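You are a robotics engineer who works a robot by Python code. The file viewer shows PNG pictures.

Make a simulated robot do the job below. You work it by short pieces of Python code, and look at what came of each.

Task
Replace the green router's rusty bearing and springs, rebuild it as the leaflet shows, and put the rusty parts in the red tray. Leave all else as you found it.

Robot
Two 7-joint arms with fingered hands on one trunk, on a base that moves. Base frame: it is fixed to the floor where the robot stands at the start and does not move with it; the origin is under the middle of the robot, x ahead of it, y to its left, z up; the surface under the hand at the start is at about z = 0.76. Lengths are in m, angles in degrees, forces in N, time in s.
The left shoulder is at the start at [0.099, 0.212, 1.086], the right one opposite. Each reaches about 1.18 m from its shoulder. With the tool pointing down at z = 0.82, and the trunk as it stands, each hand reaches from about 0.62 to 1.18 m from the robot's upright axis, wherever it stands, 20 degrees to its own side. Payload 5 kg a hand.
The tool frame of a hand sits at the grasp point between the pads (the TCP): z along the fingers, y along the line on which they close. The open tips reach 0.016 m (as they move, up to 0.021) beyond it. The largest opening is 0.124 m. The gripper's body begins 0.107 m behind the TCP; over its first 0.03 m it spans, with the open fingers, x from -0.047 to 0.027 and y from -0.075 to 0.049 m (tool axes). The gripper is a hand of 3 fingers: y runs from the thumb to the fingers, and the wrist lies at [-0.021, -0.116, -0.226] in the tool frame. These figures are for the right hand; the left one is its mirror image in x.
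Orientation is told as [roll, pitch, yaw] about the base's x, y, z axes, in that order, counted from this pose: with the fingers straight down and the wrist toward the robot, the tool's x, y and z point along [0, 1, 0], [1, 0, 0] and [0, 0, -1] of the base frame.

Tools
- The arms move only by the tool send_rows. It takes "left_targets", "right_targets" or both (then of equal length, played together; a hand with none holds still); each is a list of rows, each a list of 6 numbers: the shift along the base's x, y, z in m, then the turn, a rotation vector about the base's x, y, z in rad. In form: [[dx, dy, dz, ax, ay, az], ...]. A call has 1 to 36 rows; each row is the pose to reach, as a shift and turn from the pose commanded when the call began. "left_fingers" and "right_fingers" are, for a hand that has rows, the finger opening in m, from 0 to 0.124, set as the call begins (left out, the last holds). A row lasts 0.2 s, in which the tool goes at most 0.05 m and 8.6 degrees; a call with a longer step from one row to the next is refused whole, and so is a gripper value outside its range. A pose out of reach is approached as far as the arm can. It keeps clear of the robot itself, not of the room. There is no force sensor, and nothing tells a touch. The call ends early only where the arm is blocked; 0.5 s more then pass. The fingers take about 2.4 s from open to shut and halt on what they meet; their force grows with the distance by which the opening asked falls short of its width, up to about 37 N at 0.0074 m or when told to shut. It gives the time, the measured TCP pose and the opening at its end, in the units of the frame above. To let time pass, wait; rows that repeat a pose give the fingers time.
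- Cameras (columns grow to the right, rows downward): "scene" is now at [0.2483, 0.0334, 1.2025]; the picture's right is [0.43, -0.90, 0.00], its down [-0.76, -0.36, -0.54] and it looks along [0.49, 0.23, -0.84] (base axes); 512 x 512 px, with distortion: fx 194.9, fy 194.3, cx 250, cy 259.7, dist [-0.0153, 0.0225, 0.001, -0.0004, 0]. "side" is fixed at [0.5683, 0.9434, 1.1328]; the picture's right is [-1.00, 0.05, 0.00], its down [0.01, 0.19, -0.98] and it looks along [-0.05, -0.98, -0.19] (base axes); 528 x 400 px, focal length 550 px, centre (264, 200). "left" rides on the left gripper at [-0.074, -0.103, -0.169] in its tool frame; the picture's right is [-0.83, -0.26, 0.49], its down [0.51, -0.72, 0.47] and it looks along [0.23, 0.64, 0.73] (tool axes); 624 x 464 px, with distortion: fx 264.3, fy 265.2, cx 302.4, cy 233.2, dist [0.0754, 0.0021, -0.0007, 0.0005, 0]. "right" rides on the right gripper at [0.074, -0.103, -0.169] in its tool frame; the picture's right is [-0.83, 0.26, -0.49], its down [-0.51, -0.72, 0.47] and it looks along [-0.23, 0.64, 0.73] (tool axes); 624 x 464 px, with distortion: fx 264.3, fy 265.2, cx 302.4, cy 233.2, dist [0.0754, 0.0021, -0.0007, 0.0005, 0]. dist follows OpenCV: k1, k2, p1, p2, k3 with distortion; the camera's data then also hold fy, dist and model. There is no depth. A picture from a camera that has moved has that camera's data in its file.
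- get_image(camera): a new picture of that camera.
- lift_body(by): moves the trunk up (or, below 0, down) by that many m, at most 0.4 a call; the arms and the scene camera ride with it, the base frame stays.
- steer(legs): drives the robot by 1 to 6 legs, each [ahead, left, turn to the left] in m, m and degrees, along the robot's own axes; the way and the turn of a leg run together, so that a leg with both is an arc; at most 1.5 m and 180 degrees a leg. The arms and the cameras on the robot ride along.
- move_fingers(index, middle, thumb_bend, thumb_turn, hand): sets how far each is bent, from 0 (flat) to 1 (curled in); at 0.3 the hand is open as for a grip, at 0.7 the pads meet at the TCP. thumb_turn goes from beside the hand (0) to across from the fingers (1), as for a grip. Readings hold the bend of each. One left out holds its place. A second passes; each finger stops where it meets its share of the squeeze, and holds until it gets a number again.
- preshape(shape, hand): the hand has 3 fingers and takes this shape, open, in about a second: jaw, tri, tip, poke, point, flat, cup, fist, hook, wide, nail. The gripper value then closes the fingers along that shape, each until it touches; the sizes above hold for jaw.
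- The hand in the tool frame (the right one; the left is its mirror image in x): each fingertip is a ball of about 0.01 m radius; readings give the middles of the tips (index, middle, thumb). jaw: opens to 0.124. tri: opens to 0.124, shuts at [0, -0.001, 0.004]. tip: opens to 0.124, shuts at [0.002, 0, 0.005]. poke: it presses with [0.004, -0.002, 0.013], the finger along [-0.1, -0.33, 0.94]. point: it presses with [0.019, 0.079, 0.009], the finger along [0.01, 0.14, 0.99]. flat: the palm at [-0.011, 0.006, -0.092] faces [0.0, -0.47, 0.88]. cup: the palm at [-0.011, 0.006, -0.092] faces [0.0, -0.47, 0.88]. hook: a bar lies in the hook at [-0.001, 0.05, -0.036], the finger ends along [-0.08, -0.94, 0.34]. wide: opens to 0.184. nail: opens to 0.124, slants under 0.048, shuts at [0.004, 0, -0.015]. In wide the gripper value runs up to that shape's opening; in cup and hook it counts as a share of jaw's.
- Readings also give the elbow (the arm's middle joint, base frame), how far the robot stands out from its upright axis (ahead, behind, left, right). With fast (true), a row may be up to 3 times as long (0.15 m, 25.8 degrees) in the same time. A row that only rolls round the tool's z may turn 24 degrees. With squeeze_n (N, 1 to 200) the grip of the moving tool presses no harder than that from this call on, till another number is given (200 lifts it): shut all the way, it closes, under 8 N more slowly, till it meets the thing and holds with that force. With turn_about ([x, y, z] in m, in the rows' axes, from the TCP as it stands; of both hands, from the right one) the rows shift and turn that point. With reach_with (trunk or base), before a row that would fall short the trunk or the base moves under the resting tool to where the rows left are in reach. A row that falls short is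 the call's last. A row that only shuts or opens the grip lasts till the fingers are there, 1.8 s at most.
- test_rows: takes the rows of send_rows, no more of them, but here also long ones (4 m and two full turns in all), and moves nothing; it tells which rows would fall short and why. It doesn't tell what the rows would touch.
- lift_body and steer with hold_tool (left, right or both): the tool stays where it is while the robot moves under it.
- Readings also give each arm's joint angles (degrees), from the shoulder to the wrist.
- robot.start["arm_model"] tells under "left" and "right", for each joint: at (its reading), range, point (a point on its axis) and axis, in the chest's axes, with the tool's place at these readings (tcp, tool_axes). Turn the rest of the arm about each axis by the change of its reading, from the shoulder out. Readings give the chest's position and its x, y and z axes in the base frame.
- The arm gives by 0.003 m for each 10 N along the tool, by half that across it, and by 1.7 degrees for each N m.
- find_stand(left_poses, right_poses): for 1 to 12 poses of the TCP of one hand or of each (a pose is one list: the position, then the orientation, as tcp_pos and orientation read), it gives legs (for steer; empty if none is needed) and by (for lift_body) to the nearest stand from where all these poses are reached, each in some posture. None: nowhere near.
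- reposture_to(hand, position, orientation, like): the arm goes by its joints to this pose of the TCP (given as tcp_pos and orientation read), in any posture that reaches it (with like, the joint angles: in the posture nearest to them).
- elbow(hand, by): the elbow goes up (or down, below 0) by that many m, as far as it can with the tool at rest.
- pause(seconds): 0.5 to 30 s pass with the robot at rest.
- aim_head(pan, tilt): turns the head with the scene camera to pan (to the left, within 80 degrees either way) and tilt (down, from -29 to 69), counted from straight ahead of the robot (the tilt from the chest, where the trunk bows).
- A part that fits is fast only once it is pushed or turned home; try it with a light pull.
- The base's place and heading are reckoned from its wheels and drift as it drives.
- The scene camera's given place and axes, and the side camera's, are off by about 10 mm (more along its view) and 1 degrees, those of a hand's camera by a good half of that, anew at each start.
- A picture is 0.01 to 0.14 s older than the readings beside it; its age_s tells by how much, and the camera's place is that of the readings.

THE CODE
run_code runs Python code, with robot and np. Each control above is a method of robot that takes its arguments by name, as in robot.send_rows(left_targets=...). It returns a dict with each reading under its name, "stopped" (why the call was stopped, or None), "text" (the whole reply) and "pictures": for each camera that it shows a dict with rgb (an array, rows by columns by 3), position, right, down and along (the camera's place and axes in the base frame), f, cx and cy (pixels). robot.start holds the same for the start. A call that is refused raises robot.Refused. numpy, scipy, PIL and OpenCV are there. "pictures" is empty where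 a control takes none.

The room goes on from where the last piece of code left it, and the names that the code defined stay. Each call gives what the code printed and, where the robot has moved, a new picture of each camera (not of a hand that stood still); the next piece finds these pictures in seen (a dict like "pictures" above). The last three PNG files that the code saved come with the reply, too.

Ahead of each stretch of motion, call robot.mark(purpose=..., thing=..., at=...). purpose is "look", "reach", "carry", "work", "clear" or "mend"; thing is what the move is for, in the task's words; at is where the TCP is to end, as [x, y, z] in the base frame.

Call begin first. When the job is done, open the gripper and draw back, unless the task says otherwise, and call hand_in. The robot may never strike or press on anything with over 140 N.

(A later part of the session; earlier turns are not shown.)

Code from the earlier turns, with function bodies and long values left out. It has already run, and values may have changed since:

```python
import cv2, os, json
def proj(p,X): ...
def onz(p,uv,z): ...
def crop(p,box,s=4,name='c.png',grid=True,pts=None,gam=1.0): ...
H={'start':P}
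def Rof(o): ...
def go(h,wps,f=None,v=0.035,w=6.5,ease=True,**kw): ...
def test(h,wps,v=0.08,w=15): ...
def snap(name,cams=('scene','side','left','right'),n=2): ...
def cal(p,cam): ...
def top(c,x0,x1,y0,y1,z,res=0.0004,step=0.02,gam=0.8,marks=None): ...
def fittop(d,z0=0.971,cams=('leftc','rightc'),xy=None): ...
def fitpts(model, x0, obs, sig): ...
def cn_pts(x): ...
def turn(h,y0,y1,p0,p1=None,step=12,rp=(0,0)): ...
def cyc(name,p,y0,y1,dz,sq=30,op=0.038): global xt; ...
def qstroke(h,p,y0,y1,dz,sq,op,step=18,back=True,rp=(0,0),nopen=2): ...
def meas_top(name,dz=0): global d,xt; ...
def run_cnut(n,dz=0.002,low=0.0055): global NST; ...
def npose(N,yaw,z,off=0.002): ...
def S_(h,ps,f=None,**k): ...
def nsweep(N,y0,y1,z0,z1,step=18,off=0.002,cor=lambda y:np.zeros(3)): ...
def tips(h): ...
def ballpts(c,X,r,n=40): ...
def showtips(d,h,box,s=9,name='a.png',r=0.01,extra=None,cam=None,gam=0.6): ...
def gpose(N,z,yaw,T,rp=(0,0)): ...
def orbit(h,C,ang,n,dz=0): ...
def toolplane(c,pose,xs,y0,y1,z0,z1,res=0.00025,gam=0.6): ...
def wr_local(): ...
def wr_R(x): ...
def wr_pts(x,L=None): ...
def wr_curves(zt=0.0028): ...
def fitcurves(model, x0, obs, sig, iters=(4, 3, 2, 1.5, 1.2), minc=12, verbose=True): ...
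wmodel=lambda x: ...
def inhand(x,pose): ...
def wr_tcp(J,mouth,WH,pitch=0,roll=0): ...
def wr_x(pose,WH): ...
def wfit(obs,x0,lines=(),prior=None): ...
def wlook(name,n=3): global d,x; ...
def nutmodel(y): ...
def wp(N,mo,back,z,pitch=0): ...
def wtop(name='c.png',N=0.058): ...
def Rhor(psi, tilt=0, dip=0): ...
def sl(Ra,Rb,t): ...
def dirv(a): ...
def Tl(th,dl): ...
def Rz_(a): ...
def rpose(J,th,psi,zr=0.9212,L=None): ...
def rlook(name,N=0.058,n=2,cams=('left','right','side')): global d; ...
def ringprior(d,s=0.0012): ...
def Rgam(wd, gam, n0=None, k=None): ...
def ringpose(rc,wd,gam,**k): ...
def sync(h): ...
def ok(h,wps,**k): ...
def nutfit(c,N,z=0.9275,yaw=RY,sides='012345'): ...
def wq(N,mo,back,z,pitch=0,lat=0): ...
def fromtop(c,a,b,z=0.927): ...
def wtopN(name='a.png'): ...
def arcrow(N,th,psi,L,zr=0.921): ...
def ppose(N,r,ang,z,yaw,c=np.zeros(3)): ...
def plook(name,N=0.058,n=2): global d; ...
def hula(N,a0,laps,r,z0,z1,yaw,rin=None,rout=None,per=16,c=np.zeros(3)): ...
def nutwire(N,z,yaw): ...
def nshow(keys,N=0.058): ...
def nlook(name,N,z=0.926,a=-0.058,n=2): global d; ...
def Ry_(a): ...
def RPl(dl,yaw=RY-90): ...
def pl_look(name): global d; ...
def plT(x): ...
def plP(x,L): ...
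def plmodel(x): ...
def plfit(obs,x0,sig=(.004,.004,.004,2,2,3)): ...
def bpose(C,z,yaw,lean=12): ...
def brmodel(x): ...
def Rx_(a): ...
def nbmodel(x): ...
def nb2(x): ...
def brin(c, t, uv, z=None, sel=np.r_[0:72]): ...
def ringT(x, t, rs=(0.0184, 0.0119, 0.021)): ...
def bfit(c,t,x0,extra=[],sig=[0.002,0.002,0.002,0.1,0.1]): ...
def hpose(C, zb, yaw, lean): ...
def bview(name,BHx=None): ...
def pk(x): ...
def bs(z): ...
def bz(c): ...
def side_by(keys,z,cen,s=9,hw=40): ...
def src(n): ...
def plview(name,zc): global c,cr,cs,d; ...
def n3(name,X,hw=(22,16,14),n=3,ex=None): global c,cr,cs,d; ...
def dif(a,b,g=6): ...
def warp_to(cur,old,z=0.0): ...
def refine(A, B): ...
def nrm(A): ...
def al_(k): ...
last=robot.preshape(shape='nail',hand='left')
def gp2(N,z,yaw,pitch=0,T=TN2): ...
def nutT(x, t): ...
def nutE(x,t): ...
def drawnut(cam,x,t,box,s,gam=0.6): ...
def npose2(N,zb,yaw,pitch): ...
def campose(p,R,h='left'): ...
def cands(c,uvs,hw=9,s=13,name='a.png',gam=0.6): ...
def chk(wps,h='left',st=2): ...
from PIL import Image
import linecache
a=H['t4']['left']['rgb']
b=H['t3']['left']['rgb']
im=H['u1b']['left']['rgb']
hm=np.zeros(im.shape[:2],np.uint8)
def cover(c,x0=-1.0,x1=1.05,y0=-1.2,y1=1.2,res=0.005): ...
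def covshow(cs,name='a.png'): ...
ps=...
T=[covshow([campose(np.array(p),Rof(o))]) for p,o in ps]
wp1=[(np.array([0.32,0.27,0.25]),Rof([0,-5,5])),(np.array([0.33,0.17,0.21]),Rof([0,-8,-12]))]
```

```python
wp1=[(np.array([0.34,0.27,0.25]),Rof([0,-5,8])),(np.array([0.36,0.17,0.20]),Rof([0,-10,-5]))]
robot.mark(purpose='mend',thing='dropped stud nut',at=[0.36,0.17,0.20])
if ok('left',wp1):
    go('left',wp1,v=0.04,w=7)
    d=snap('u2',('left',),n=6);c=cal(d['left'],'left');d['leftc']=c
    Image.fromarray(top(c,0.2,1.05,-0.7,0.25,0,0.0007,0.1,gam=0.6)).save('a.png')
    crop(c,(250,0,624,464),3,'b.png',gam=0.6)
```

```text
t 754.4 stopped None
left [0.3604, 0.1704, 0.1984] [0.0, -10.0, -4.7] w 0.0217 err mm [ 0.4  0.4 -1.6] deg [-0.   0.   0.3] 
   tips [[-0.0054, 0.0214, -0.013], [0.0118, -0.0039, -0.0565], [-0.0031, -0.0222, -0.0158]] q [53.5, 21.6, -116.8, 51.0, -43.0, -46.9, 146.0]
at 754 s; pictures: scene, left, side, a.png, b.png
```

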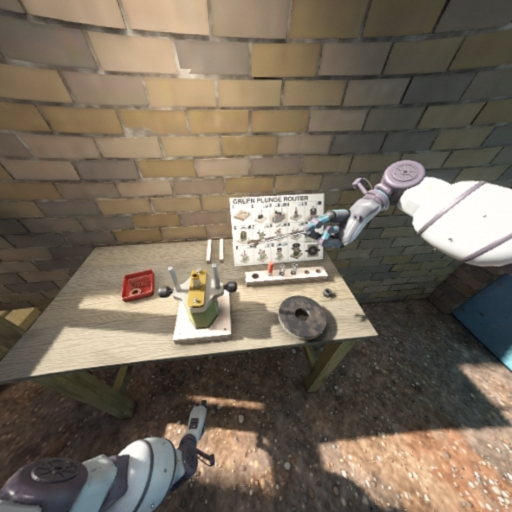

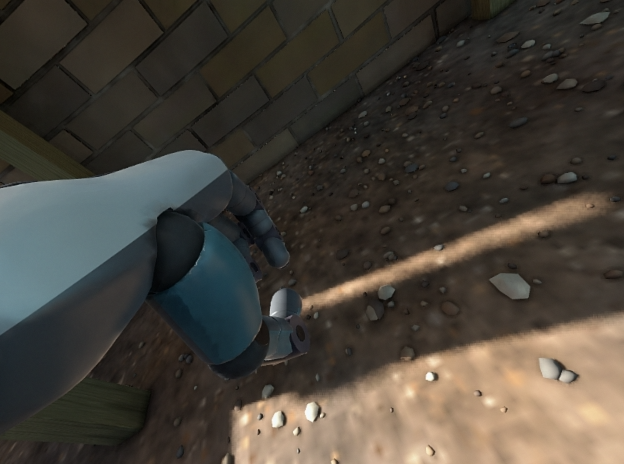

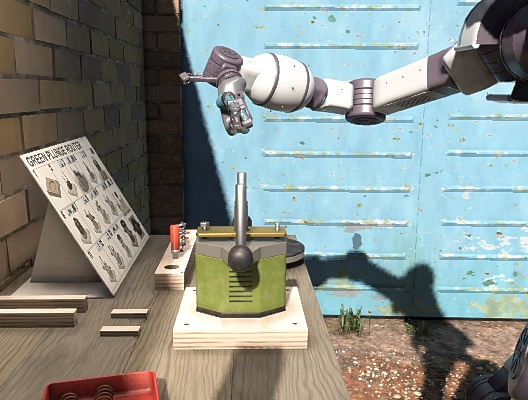

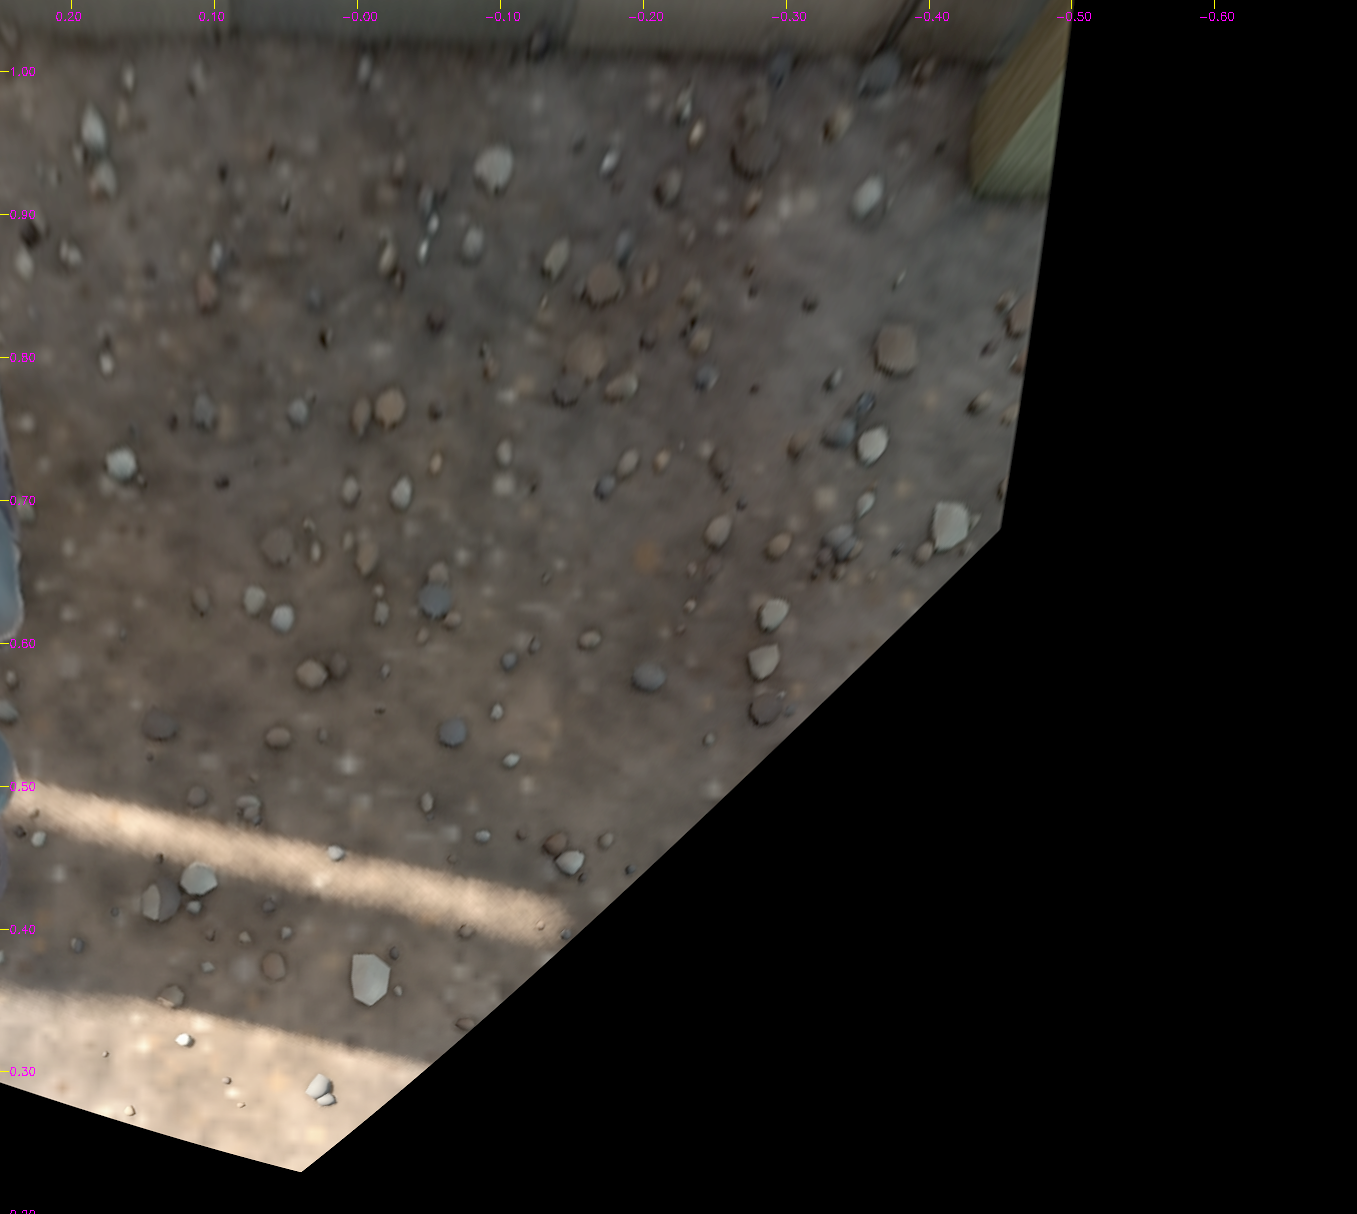

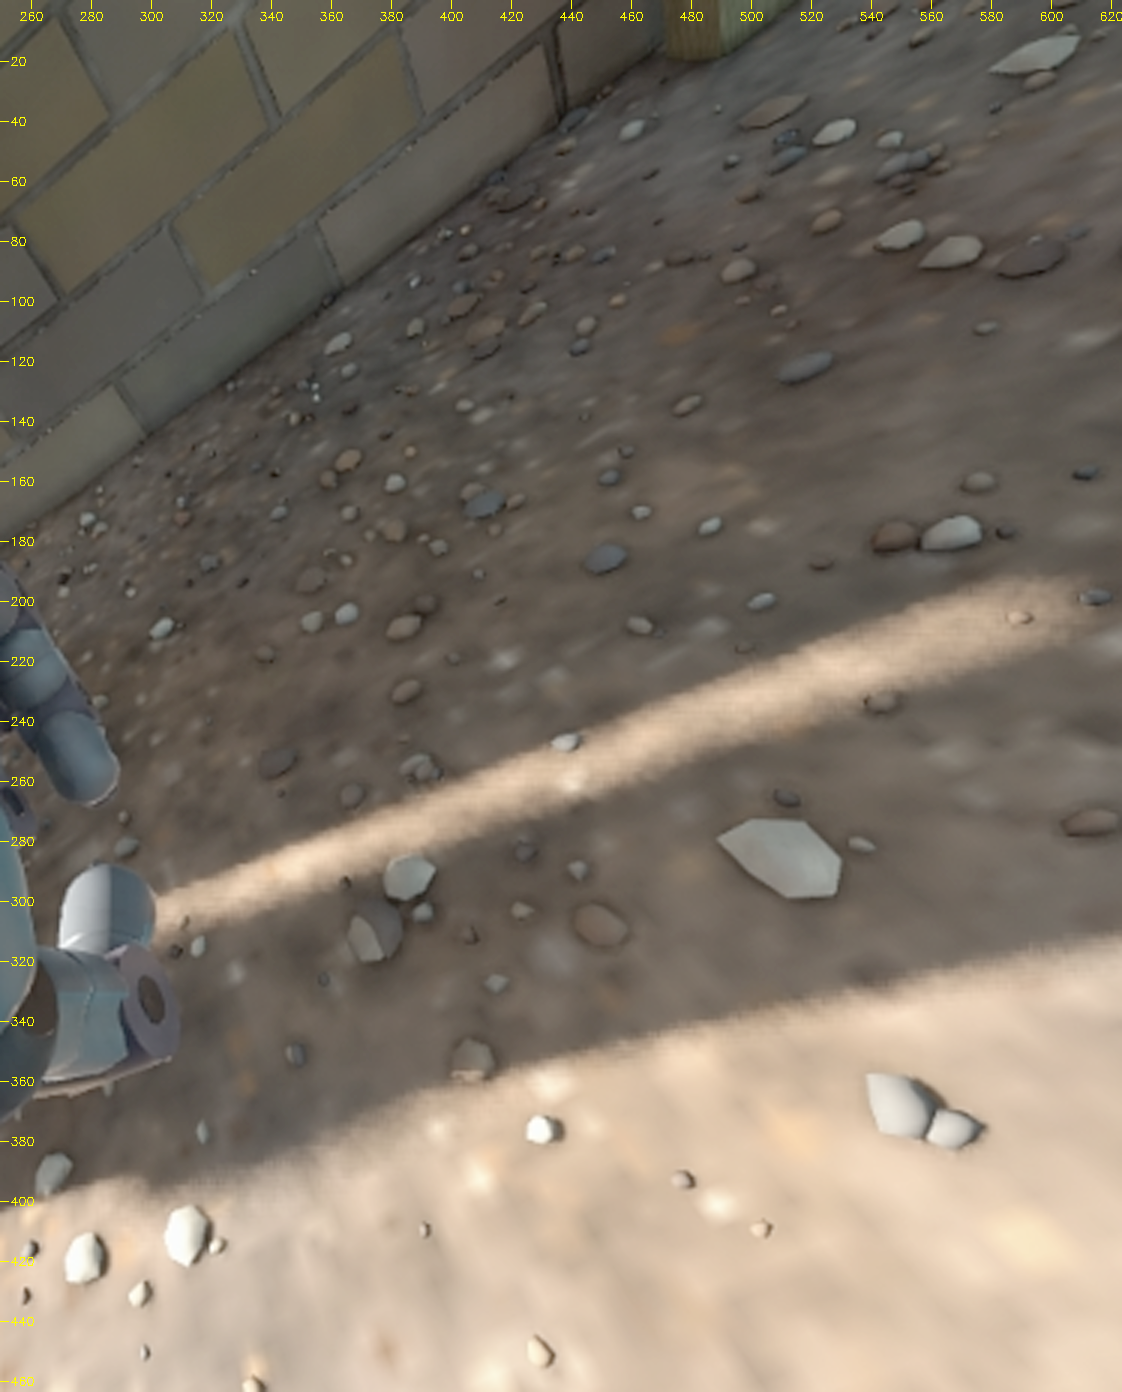

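```python
d=snap('u2',('left',),n=12);c=cal(d['left'],'left');d['leftc']=c
a=crop(c,(490,28,540,62),24,None,gam=0.5,grid=False)
Image.fromarray(a).save('a.png')
cands(c,[(512,45),(354,129),(388,94),(399,78),(271,192),(310,168),(611,158),(614,199),(512,265),(425,283),(348,351),(390,256),(548,60),(493,54)],name='b.png',gam=0.5)
```

```text
at 754 s; pictures: a.png, b.png
```

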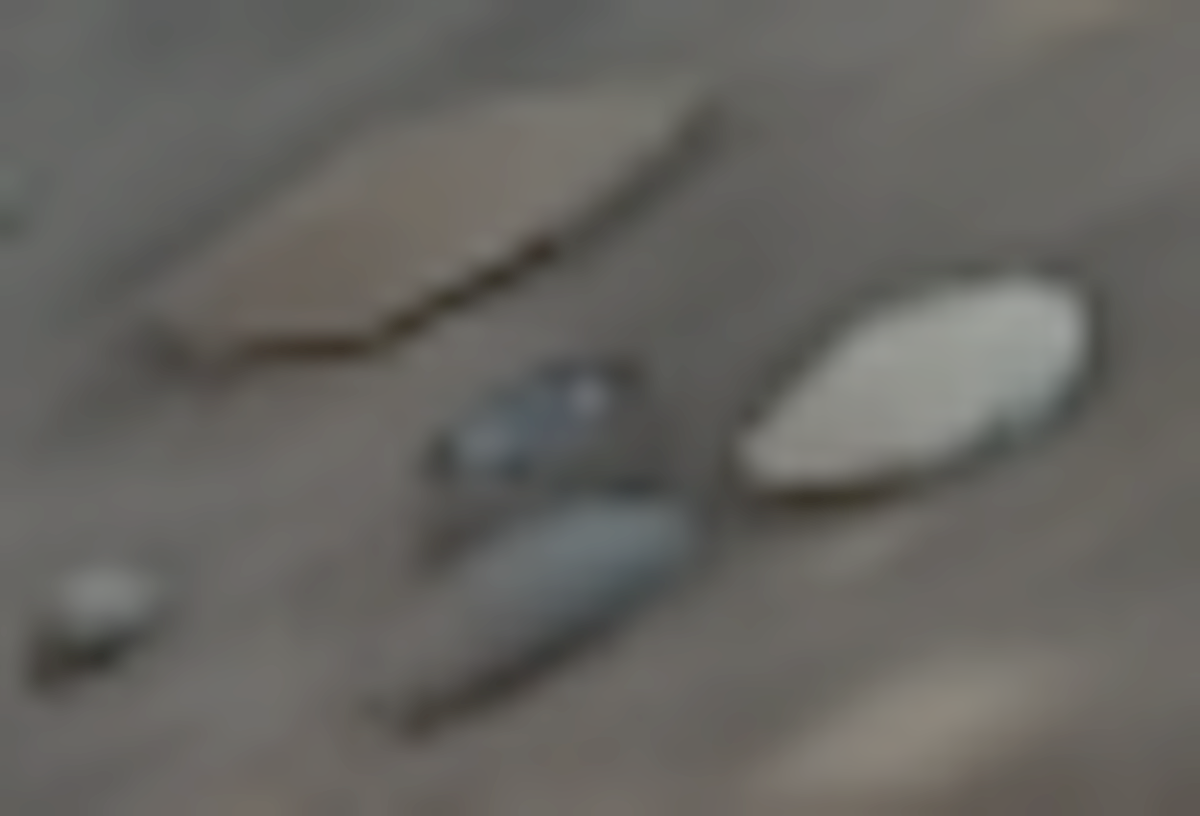

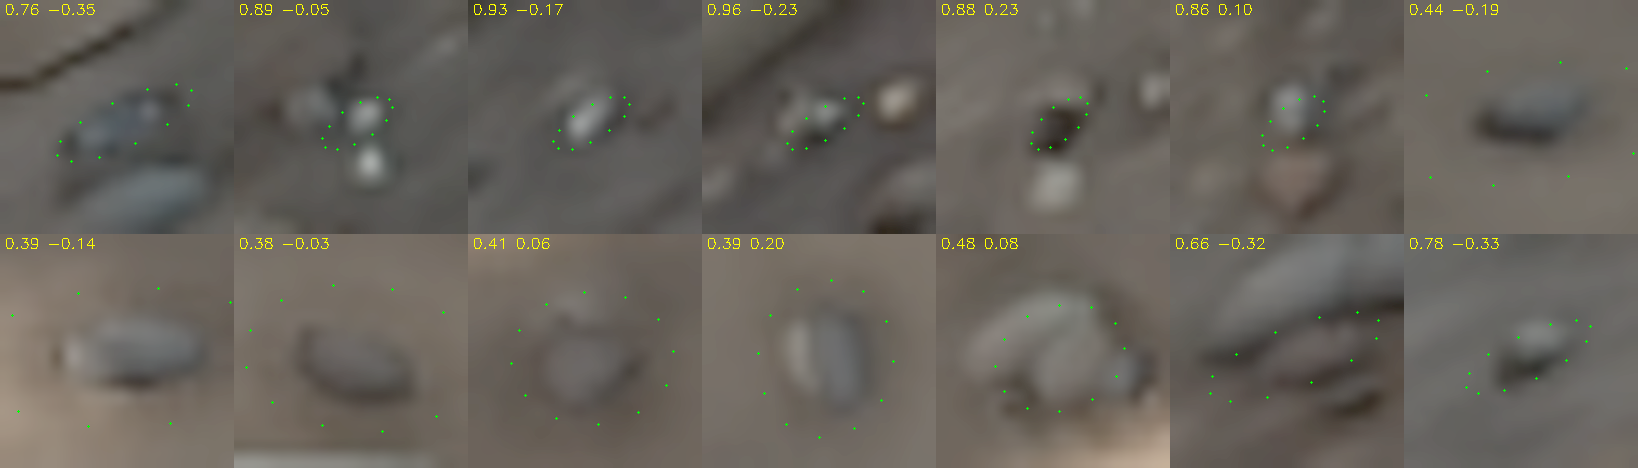

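```python
for k in ['t0','t1','t2','t3','t8','t9','t10','t11','t12','t13','t14','t15','t16','t17','t18','t19','t20','t21','t22','t23','t24']:
    if k in H:
        r=H[k]['r'];print(k,r['clock'],r['left_shape'],r['left_gripper_width'],np.round(r['left_tcp_pos'],4),r['left_orientation'],np.round(np.array(r['left_fingertips'])[[0,2]]*1000,1).tolist())
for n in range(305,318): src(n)
```

```text
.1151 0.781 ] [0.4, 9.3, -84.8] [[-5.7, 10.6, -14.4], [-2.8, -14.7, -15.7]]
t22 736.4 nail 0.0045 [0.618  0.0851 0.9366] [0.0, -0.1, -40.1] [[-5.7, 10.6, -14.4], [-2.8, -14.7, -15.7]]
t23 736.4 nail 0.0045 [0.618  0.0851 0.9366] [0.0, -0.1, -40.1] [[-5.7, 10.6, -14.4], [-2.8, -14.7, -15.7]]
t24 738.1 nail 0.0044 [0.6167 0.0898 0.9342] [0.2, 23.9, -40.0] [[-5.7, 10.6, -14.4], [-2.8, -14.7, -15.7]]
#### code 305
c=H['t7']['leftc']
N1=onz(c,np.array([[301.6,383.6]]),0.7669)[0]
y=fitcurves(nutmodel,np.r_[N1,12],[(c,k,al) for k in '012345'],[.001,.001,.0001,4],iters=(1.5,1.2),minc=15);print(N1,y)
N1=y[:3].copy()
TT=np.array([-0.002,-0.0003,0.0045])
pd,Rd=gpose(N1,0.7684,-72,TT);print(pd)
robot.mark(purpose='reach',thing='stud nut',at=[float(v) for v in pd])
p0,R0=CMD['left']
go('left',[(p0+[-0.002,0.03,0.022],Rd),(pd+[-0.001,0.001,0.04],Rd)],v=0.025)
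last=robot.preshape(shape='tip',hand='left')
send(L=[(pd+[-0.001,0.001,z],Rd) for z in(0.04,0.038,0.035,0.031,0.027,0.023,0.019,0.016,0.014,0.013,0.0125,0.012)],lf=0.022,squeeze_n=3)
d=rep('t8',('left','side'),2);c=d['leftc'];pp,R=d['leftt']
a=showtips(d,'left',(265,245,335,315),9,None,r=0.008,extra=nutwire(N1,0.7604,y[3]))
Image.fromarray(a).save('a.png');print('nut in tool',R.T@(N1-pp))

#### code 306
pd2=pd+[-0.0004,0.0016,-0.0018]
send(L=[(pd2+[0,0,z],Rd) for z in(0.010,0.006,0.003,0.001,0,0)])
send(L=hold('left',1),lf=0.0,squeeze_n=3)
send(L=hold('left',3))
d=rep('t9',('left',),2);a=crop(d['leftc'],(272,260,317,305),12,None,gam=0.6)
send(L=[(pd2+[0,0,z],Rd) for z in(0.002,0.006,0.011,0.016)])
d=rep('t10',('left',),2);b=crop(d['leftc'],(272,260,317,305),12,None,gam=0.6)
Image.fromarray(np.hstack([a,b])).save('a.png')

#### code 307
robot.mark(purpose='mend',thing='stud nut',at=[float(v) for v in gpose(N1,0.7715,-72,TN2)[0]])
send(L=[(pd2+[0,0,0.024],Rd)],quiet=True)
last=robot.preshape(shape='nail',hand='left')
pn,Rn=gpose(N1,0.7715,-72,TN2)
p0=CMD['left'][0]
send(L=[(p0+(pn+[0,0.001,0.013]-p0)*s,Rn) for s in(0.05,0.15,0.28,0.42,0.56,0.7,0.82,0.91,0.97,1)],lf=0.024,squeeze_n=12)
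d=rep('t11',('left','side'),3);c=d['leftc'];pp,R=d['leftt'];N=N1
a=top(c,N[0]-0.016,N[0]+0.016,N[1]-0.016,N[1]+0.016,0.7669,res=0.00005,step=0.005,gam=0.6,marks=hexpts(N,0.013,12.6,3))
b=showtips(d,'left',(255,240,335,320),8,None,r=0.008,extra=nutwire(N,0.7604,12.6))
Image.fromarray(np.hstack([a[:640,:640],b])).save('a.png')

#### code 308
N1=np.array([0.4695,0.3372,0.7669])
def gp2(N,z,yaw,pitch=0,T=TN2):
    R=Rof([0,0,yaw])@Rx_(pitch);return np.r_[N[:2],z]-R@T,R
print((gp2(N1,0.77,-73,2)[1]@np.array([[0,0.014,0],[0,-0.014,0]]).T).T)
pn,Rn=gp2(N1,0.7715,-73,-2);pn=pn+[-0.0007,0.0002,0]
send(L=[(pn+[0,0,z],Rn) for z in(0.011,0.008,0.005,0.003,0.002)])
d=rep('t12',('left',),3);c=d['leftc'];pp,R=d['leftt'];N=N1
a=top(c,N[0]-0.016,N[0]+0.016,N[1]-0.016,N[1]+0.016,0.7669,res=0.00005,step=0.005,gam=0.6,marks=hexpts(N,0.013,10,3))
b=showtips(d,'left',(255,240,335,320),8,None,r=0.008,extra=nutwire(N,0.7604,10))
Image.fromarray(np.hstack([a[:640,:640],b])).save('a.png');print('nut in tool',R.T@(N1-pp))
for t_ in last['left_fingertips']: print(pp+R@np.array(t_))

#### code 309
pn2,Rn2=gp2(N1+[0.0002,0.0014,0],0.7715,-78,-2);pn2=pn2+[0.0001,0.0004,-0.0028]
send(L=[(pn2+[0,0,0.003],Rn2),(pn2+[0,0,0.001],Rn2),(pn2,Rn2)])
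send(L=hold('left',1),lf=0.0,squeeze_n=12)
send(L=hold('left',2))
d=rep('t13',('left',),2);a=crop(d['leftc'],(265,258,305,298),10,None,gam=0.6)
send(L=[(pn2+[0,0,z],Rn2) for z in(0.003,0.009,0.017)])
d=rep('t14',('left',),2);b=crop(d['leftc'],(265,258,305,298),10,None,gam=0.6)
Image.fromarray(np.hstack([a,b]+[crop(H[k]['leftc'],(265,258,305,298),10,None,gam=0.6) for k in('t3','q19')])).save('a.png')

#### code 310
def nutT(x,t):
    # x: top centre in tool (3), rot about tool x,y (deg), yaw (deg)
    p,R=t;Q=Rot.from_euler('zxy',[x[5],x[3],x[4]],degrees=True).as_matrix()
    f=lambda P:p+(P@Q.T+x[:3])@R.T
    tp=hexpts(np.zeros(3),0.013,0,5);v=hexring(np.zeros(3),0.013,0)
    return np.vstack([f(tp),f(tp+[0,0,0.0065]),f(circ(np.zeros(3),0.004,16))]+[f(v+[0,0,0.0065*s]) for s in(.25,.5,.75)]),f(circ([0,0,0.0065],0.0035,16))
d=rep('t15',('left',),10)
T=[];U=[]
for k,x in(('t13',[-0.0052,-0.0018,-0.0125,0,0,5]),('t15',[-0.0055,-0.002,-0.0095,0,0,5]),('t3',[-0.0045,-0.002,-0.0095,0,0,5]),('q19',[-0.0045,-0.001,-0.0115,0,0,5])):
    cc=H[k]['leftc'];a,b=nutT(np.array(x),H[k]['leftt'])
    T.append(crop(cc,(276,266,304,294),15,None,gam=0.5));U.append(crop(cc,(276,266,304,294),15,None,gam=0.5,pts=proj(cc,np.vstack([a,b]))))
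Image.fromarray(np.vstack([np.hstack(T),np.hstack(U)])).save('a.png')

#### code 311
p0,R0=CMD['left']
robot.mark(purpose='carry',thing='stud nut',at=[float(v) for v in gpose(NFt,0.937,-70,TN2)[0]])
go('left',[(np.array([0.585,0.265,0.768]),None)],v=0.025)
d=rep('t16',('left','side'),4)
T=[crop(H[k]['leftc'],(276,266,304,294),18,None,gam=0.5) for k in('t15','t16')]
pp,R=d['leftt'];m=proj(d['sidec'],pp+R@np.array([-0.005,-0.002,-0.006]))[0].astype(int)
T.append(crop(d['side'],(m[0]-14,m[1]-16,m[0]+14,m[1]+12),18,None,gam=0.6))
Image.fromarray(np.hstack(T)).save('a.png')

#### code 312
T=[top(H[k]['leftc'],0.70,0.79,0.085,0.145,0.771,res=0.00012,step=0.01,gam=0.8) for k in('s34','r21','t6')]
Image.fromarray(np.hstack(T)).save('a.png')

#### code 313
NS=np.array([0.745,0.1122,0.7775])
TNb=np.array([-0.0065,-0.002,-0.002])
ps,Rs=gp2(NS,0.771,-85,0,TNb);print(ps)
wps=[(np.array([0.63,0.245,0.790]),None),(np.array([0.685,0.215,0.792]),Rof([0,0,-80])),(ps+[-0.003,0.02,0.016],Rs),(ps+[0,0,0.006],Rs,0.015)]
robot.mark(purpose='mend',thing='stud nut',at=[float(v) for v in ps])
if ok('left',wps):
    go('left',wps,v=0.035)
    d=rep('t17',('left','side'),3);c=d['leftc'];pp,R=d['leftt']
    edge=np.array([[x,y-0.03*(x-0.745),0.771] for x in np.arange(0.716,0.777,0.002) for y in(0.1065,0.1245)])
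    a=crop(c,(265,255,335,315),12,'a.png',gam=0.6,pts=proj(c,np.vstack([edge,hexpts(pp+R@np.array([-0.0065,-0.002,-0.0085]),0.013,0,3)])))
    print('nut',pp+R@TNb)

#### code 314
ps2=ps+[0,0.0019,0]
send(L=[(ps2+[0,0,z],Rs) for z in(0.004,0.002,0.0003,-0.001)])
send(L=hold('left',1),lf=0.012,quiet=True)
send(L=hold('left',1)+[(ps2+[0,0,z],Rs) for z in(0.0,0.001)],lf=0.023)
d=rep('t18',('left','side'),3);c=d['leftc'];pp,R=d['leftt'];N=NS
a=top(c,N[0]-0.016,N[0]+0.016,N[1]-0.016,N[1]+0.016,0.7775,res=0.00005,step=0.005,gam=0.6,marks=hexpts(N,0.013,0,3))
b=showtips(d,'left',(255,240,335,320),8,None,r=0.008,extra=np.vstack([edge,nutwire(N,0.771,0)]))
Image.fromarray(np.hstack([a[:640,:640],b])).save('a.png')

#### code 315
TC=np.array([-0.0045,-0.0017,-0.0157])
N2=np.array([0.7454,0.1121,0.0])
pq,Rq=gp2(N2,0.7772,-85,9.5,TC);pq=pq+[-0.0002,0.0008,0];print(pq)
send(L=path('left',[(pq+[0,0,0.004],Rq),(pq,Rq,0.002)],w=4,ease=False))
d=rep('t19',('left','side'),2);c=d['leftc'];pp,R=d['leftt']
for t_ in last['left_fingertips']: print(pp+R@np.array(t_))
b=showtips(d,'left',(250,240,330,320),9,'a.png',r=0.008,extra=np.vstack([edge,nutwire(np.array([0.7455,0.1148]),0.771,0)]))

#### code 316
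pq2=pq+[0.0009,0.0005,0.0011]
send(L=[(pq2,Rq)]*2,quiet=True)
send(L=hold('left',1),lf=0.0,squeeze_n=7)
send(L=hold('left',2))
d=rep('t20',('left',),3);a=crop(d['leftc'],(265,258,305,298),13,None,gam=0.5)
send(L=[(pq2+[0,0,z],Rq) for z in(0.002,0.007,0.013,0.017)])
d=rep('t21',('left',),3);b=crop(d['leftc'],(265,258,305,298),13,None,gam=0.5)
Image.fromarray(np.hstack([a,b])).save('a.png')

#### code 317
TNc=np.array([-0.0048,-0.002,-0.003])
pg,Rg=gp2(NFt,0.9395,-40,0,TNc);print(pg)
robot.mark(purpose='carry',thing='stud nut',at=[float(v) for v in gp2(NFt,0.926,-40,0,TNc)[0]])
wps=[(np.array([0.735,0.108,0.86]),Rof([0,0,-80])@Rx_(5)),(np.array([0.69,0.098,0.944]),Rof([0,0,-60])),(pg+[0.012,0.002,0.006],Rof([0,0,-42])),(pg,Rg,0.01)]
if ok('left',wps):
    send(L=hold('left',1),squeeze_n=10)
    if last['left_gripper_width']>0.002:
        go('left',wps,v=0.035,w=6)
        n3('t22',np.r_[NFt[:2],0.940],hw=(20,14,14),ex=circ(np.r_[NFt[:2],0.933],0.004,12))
at 754 s; pictures: none, as the robot has not moved
```

```python
for yaw in(-10,-30,-45,-60):
    r=robot.find_stand(left_poses=[[0.76,-0.35,-0.006,0,0,yaw],[0.76,-0.35,0.05,0,0,yaw]])
    print(yaw,r['text'][:400] if isinstance(r,dict) else r)
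print(test('left',[(np.array([0.6,-0.1,0.12]),Rof([0,0,-35])),(np.array([0.76,-0.35,0.0]),Rof([0,0,-40]))]))
print(robot.start['chest position'],robot.start['chest axes'],robot.start['trunk travel left (down, up)'],last['chest axes'])
seenz={}
for k,d_ in H.items():
    r=d_.get('r',{}) if isinstance(d_,dict) else {}
    if 'chest position' in r: seenz[round(r['chest position'][2],2)]=(k,r['chest position'],r['robot x, y, heading'],r['chest axes'],r['stands out'])
for z in sorted(seenz): print(seenz[z])
```

```text
-10 legs: [[0.225, -0.3, 0.0]]
by: -0.4
-30 legs: [[0.225, -0.3, 0.0]]
by: -0.4
-45 legs: [[0.225, -0.3, 0.0]]
by: -0.4
-60 legs: [[0.225, -0.225, 0.0], [0.0, 0.0, -15.0]]
by: -0.4
left hand would fall short: row 2, 3, 4, 5, 6, 7, 8, 9 (row 2: joint 7 at its end (1 is at the shoulder); short by 0.006 m and 1.0 degrees; no clear posture reaches the last pose from here; it does with the base 0.318 m ahead and -0.318 to the left and the trunk moved by -0.3; with reach_with the robot looks for a place from which the rows are in reach)
left fingertips at the last pose, as now bent (base frame): [[0.773, -0.367, 0.014], [0.765, -0.338, 0.057], [0.741, -0.338, 0.016]]
[0.0828, 0.0008, 1.0985] [[0.8074, 0.0, -0.59], [0.0, 1.0, 0.0], [0.59, 0.0, 0.8074]] [-0.275, 0.288] [[0.8857, -0.0023, -0.4643], [0.0026, 1.0, 0.0], [0.4643, -0.0012, 0.8857]]
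('b1', [-0.0041, -0.0005, 1.0946], [-0.087, -0.0026, -0.0], [[0.8055, -0.0023, -0.5926], [0.0027, 1.0, -0.0002], [0.5926, -0.0014, 0.8055]], [0.791, 0.298, 0.738, 0.727])
('s20', [-0.0052, 0.001, 1.1012], [-0.0894, -0.0033, 0.1], [[0.809, -0.0021, -0.5879], [0.0026, 1.0, 0.0], [0.5879, -0.0015, 0.809]], [1.089, 0.297, 0.449, 0.734])
('h4', [-0.0075, -0.0004, 1.1124], [-0.087, -0.0026, 0.1], [[0.8151, -0.0022, -0.5794], [0.0026, 1.0, -0.0003], [0.5794, -0.0013, 0.8151]], [0.77, 0.295, 0.741, 0.36])
('k20', [-0.0121, 0.0007, 1.1244], [-0.087, -0.0026, -0.0], [[0.821, -0.0023, -0.571], [0.0026, 1.0, -0.0002], [0.571, -0.0013, 0.821]], [0.766, 0.293, 0.742, 0.526])
('w13', [-0.0113, -0.0012, 1.1342], [-0.0869, -0.0026, 0.1], [[0.8257, -0.0019, -0.5641], [0.0026, 1.0, 0.0004], [0.5641, -0.0018, 0.8257]], [0.987, 0.292, 0.5, 0.504])
('w29', [-0.0128, 0.0004, 1.1363], [-0.0869, -0.0026, -0.0], [[0.827, -0.0021, -0.5622], [0.0027, 1.0, 0.0002], [0.5622, -0.0016, 0.827]], [0.754, 0.291, 0.746, 0.755])
('u2', [-0.033, 0.0, 1.2435], [-0.0895, -0.0033, 0.1], [[0.8857, -0.0023, -0.4643], [0.0026, 1.0, 0.0], [0.4643, -0.0012, 0.8857]], [0.787, 0.261, 0.451, 0.718])
('s16', [-0.0359, -0.0008, 1.2532], [-0.0895, -0.0033, -0.0], [[0.8927, -0.0024, -0.4507], [0.0027, 1.0, 0.0], [0.4507, -0.0012, 0.8927]], [0.875, 0.26, 0.632, 0.712])
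at 754 s; pictures: scene, side
```

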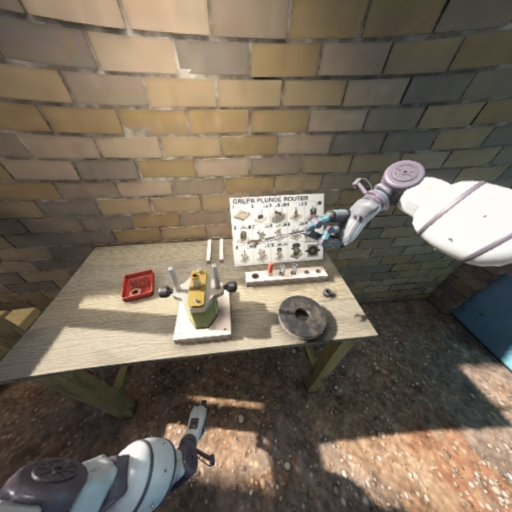

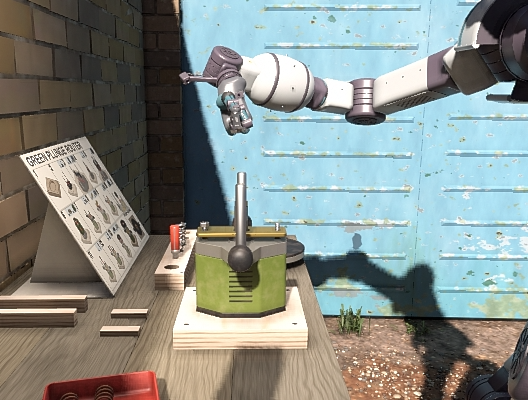

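```python
for k in ['t1','t2','t3','t9','t10','t12','t13','t14','t15','t16','t17','t19','t20','t21','t22','q18','q19','q20']:
    if k in H:
        r=H[k]['r'];print(k,r['clock'],r['left_shape'],r['left_gripper_width'],np.round(r['left_tcp_pos'],4),np.round(np.array(r['left_fingertips'])[[0,2]]*1000,1).tolist())
import re
for sx,sy in((0,-0.4),(0,-0.55),(0.08,-0.4),(0.08,-0.55),(0.15,-0.4),(0.15,-0.55)):
    out=[]
    for yaw in(-15,-40):
        r=robot.find_stand(left_poses=[[0.76-sx,-0.35-sy,-0.006,0,0,yaw]]);out.append(r['text'].replace('\n',' '))
    print(sx,sy,out)
for yaw in(-20,0,20,40):
    print('right',yaw,robot.find_stand(right_poses=[[0.76,-0.35,-0.006,0,0,yaw]])['text'].replace('\n',' '))
sc=cal(H['u1c']['scene'],'scene')
print('leg',onz(sc,np.array([[307.,392.5],[320,390]]),0),'corner',onz(sc,np.array([[428.,297],[453,314],[511,370]]),0))
crop(H['u1c']['scene'],(280,320,400,410),12,'a.png',gam=0.5)
crop(H['t3']['left'],(350,100,440,210),12,'b.png',gam=0.5)
crop(H['u1b']['left'],(200,60,330,310),5,'c.png',gam=0.5)
```

```text
t1 682.4 nail 0.0252 [0.4789 0.2692 0.7542] [[-5.2, 22.3, -14.8], [-3.8, -22.8, -16.1]]
t2 685.0 nail 0.0073 [0.4784 0.2681 0.7551] [[-6.0, 11.2, -15.5], [-3.3, -16.4, -16.9]]
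t3 686.2 nail 0.0062 [0.4791 0.2677 0.781 ] [[-6.0, 11.2, -15.5], [-3.0, -15.3, -15.3]]
t9 708.4 tip 0.0009 [0.4722 0.3329 0.7766] [[-3.2, 10.1, 6.2], [0.1, -11.1, 2.7]]
t10 709.6 tip 0.0008 [0.4733 0.3352 0.7864] [[-4.0, 6.6, 4.2], [0.1, -11.1, 2.7]]
t12 714.9 nail 0.0237 [0.474  0.3368 0.7572] [[-5.8, 22.5, -14.9], [-3.3, -22.4, -17.3]]
t13 717.7 nail 0.0077 [0.4761 0.3383 0.7545] [[-6.0, 12.1, -14.7], [-2.9, -16.1, -17.7]]
t14 718.8 nail 0.0034 [0.474  0.3382 0.7707] [[-6.0, 11.0, -13.6], [-3.4, -16.7, -16.5]]
t15 718.8 nail 0.0034 [0.474  0.3382 0.7707] [[-6.0, 11.0, -13.6], [-3.4, -16.7, -16.5]]
t16 721.0 nail 0.0027 [0.5848 0.2638 0.7683] [[-5.8, 11.4, -12.7], [-3.4, -16.7, -16.5]]
t17 723.3 nail 0.0027 [0.7521 0.1092 0.7751] [[-5.8, 11.4, -12.7], [-3.4, -16.7, -16.5]]
t19 728.6 nail 0.0223 [0.7493 0.1148 0.7611] [[-5.5, 22.2, -13.8], [-3.4, -22.2, -15.4]]
t20 731.3 nail 0.0091 [0.7516 0.1125 0.7619] [[-5.9, 13.3, -15.5], [-3.1, -15.1, -18.3]]
t21 732.6 nail 0.0045 [0.7512 0.1151 0.781 ] [[-5.7, 10.6, -14.4], [-2.8, -14.7, -15.7]]
t22 736.4 nail 0.0045 [0.618  0.0851 0.9366] [[-5.7, 10.6, -14.4], [-2.8, -14.7, -15.7]]
q18 520.3 nail 0.006 [0.6175 0.0871 0.9252] [[-5.9, 10.9, -16.0], [-2.9, -14.2, -16.9]]
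q19 521.9 nail 0.0053 [0.6187 0.0852 0.9564] [[-5.8, 11.2, -15.0], [-2.7, -14.1, -15.7]]
q20 527.4 nail 0.0052 [0.4794 0.2752 0.7751] [[-6.7, 13.2, -15.0], [-3.2, -13.2, -16.6]]
0 -0.4 ['legs: [[0.15, -0.075, 0.0]] by: -0.4', 'legs: [[0.225, 0.0, 0.0]] by: -0.4']
0 -0.55 ['legs: [[0.15, 0.0, 0.0]] by: -0.4', 'legs: [[0.225, 0.0, 0.0]] by: -0.4']
0.08 -0.4 ['legs: [[0.075, -0.075, 0.0]] by: -0.4', 'legs: [[0.15, 0.0, 0.0]] by: -0.4']
0.08 -0.55 ['legs: [[0.075, 0.0, 0.0]] by: -0.4', 'legs: [[0.15, 0.0, 0.0]] by: -0.4']
0.15 -0.4 ['legs: [[0.075, 0.0, 0.0]] by: -0.4', 'legs: [[0.075, 0.0, 0.0]] by: -0.4']
0.15 -0.55 ['legs: [] by: -0.4', 'legs: [[0.075, 0.0, 0.0]] by: -0.4']
right -20 legs: [[0.15, -0.075, 0.0]] by: -0.4
right 0 legs: [[0.15, -0.075, 0.0]] by: -0.4
right 20 legs: [[0.225, 0.0, 0.0]] by: -0.4
right 40 legs: [[0.225, -0.075, 0.0]] by: -0.4
leg [[ 0.4323 -0.414   0.    ]
 [ 0.4341 -0.497   0.    ]] corner [[ 0.9782 -1.7209  0.    ]
 [ 0.8027 -1.7754  0.    ]
 [ 0.4132 -1.7373  0.    ]]
at 754 s; pictures: scene, side, a.png, b.png, c.png
```

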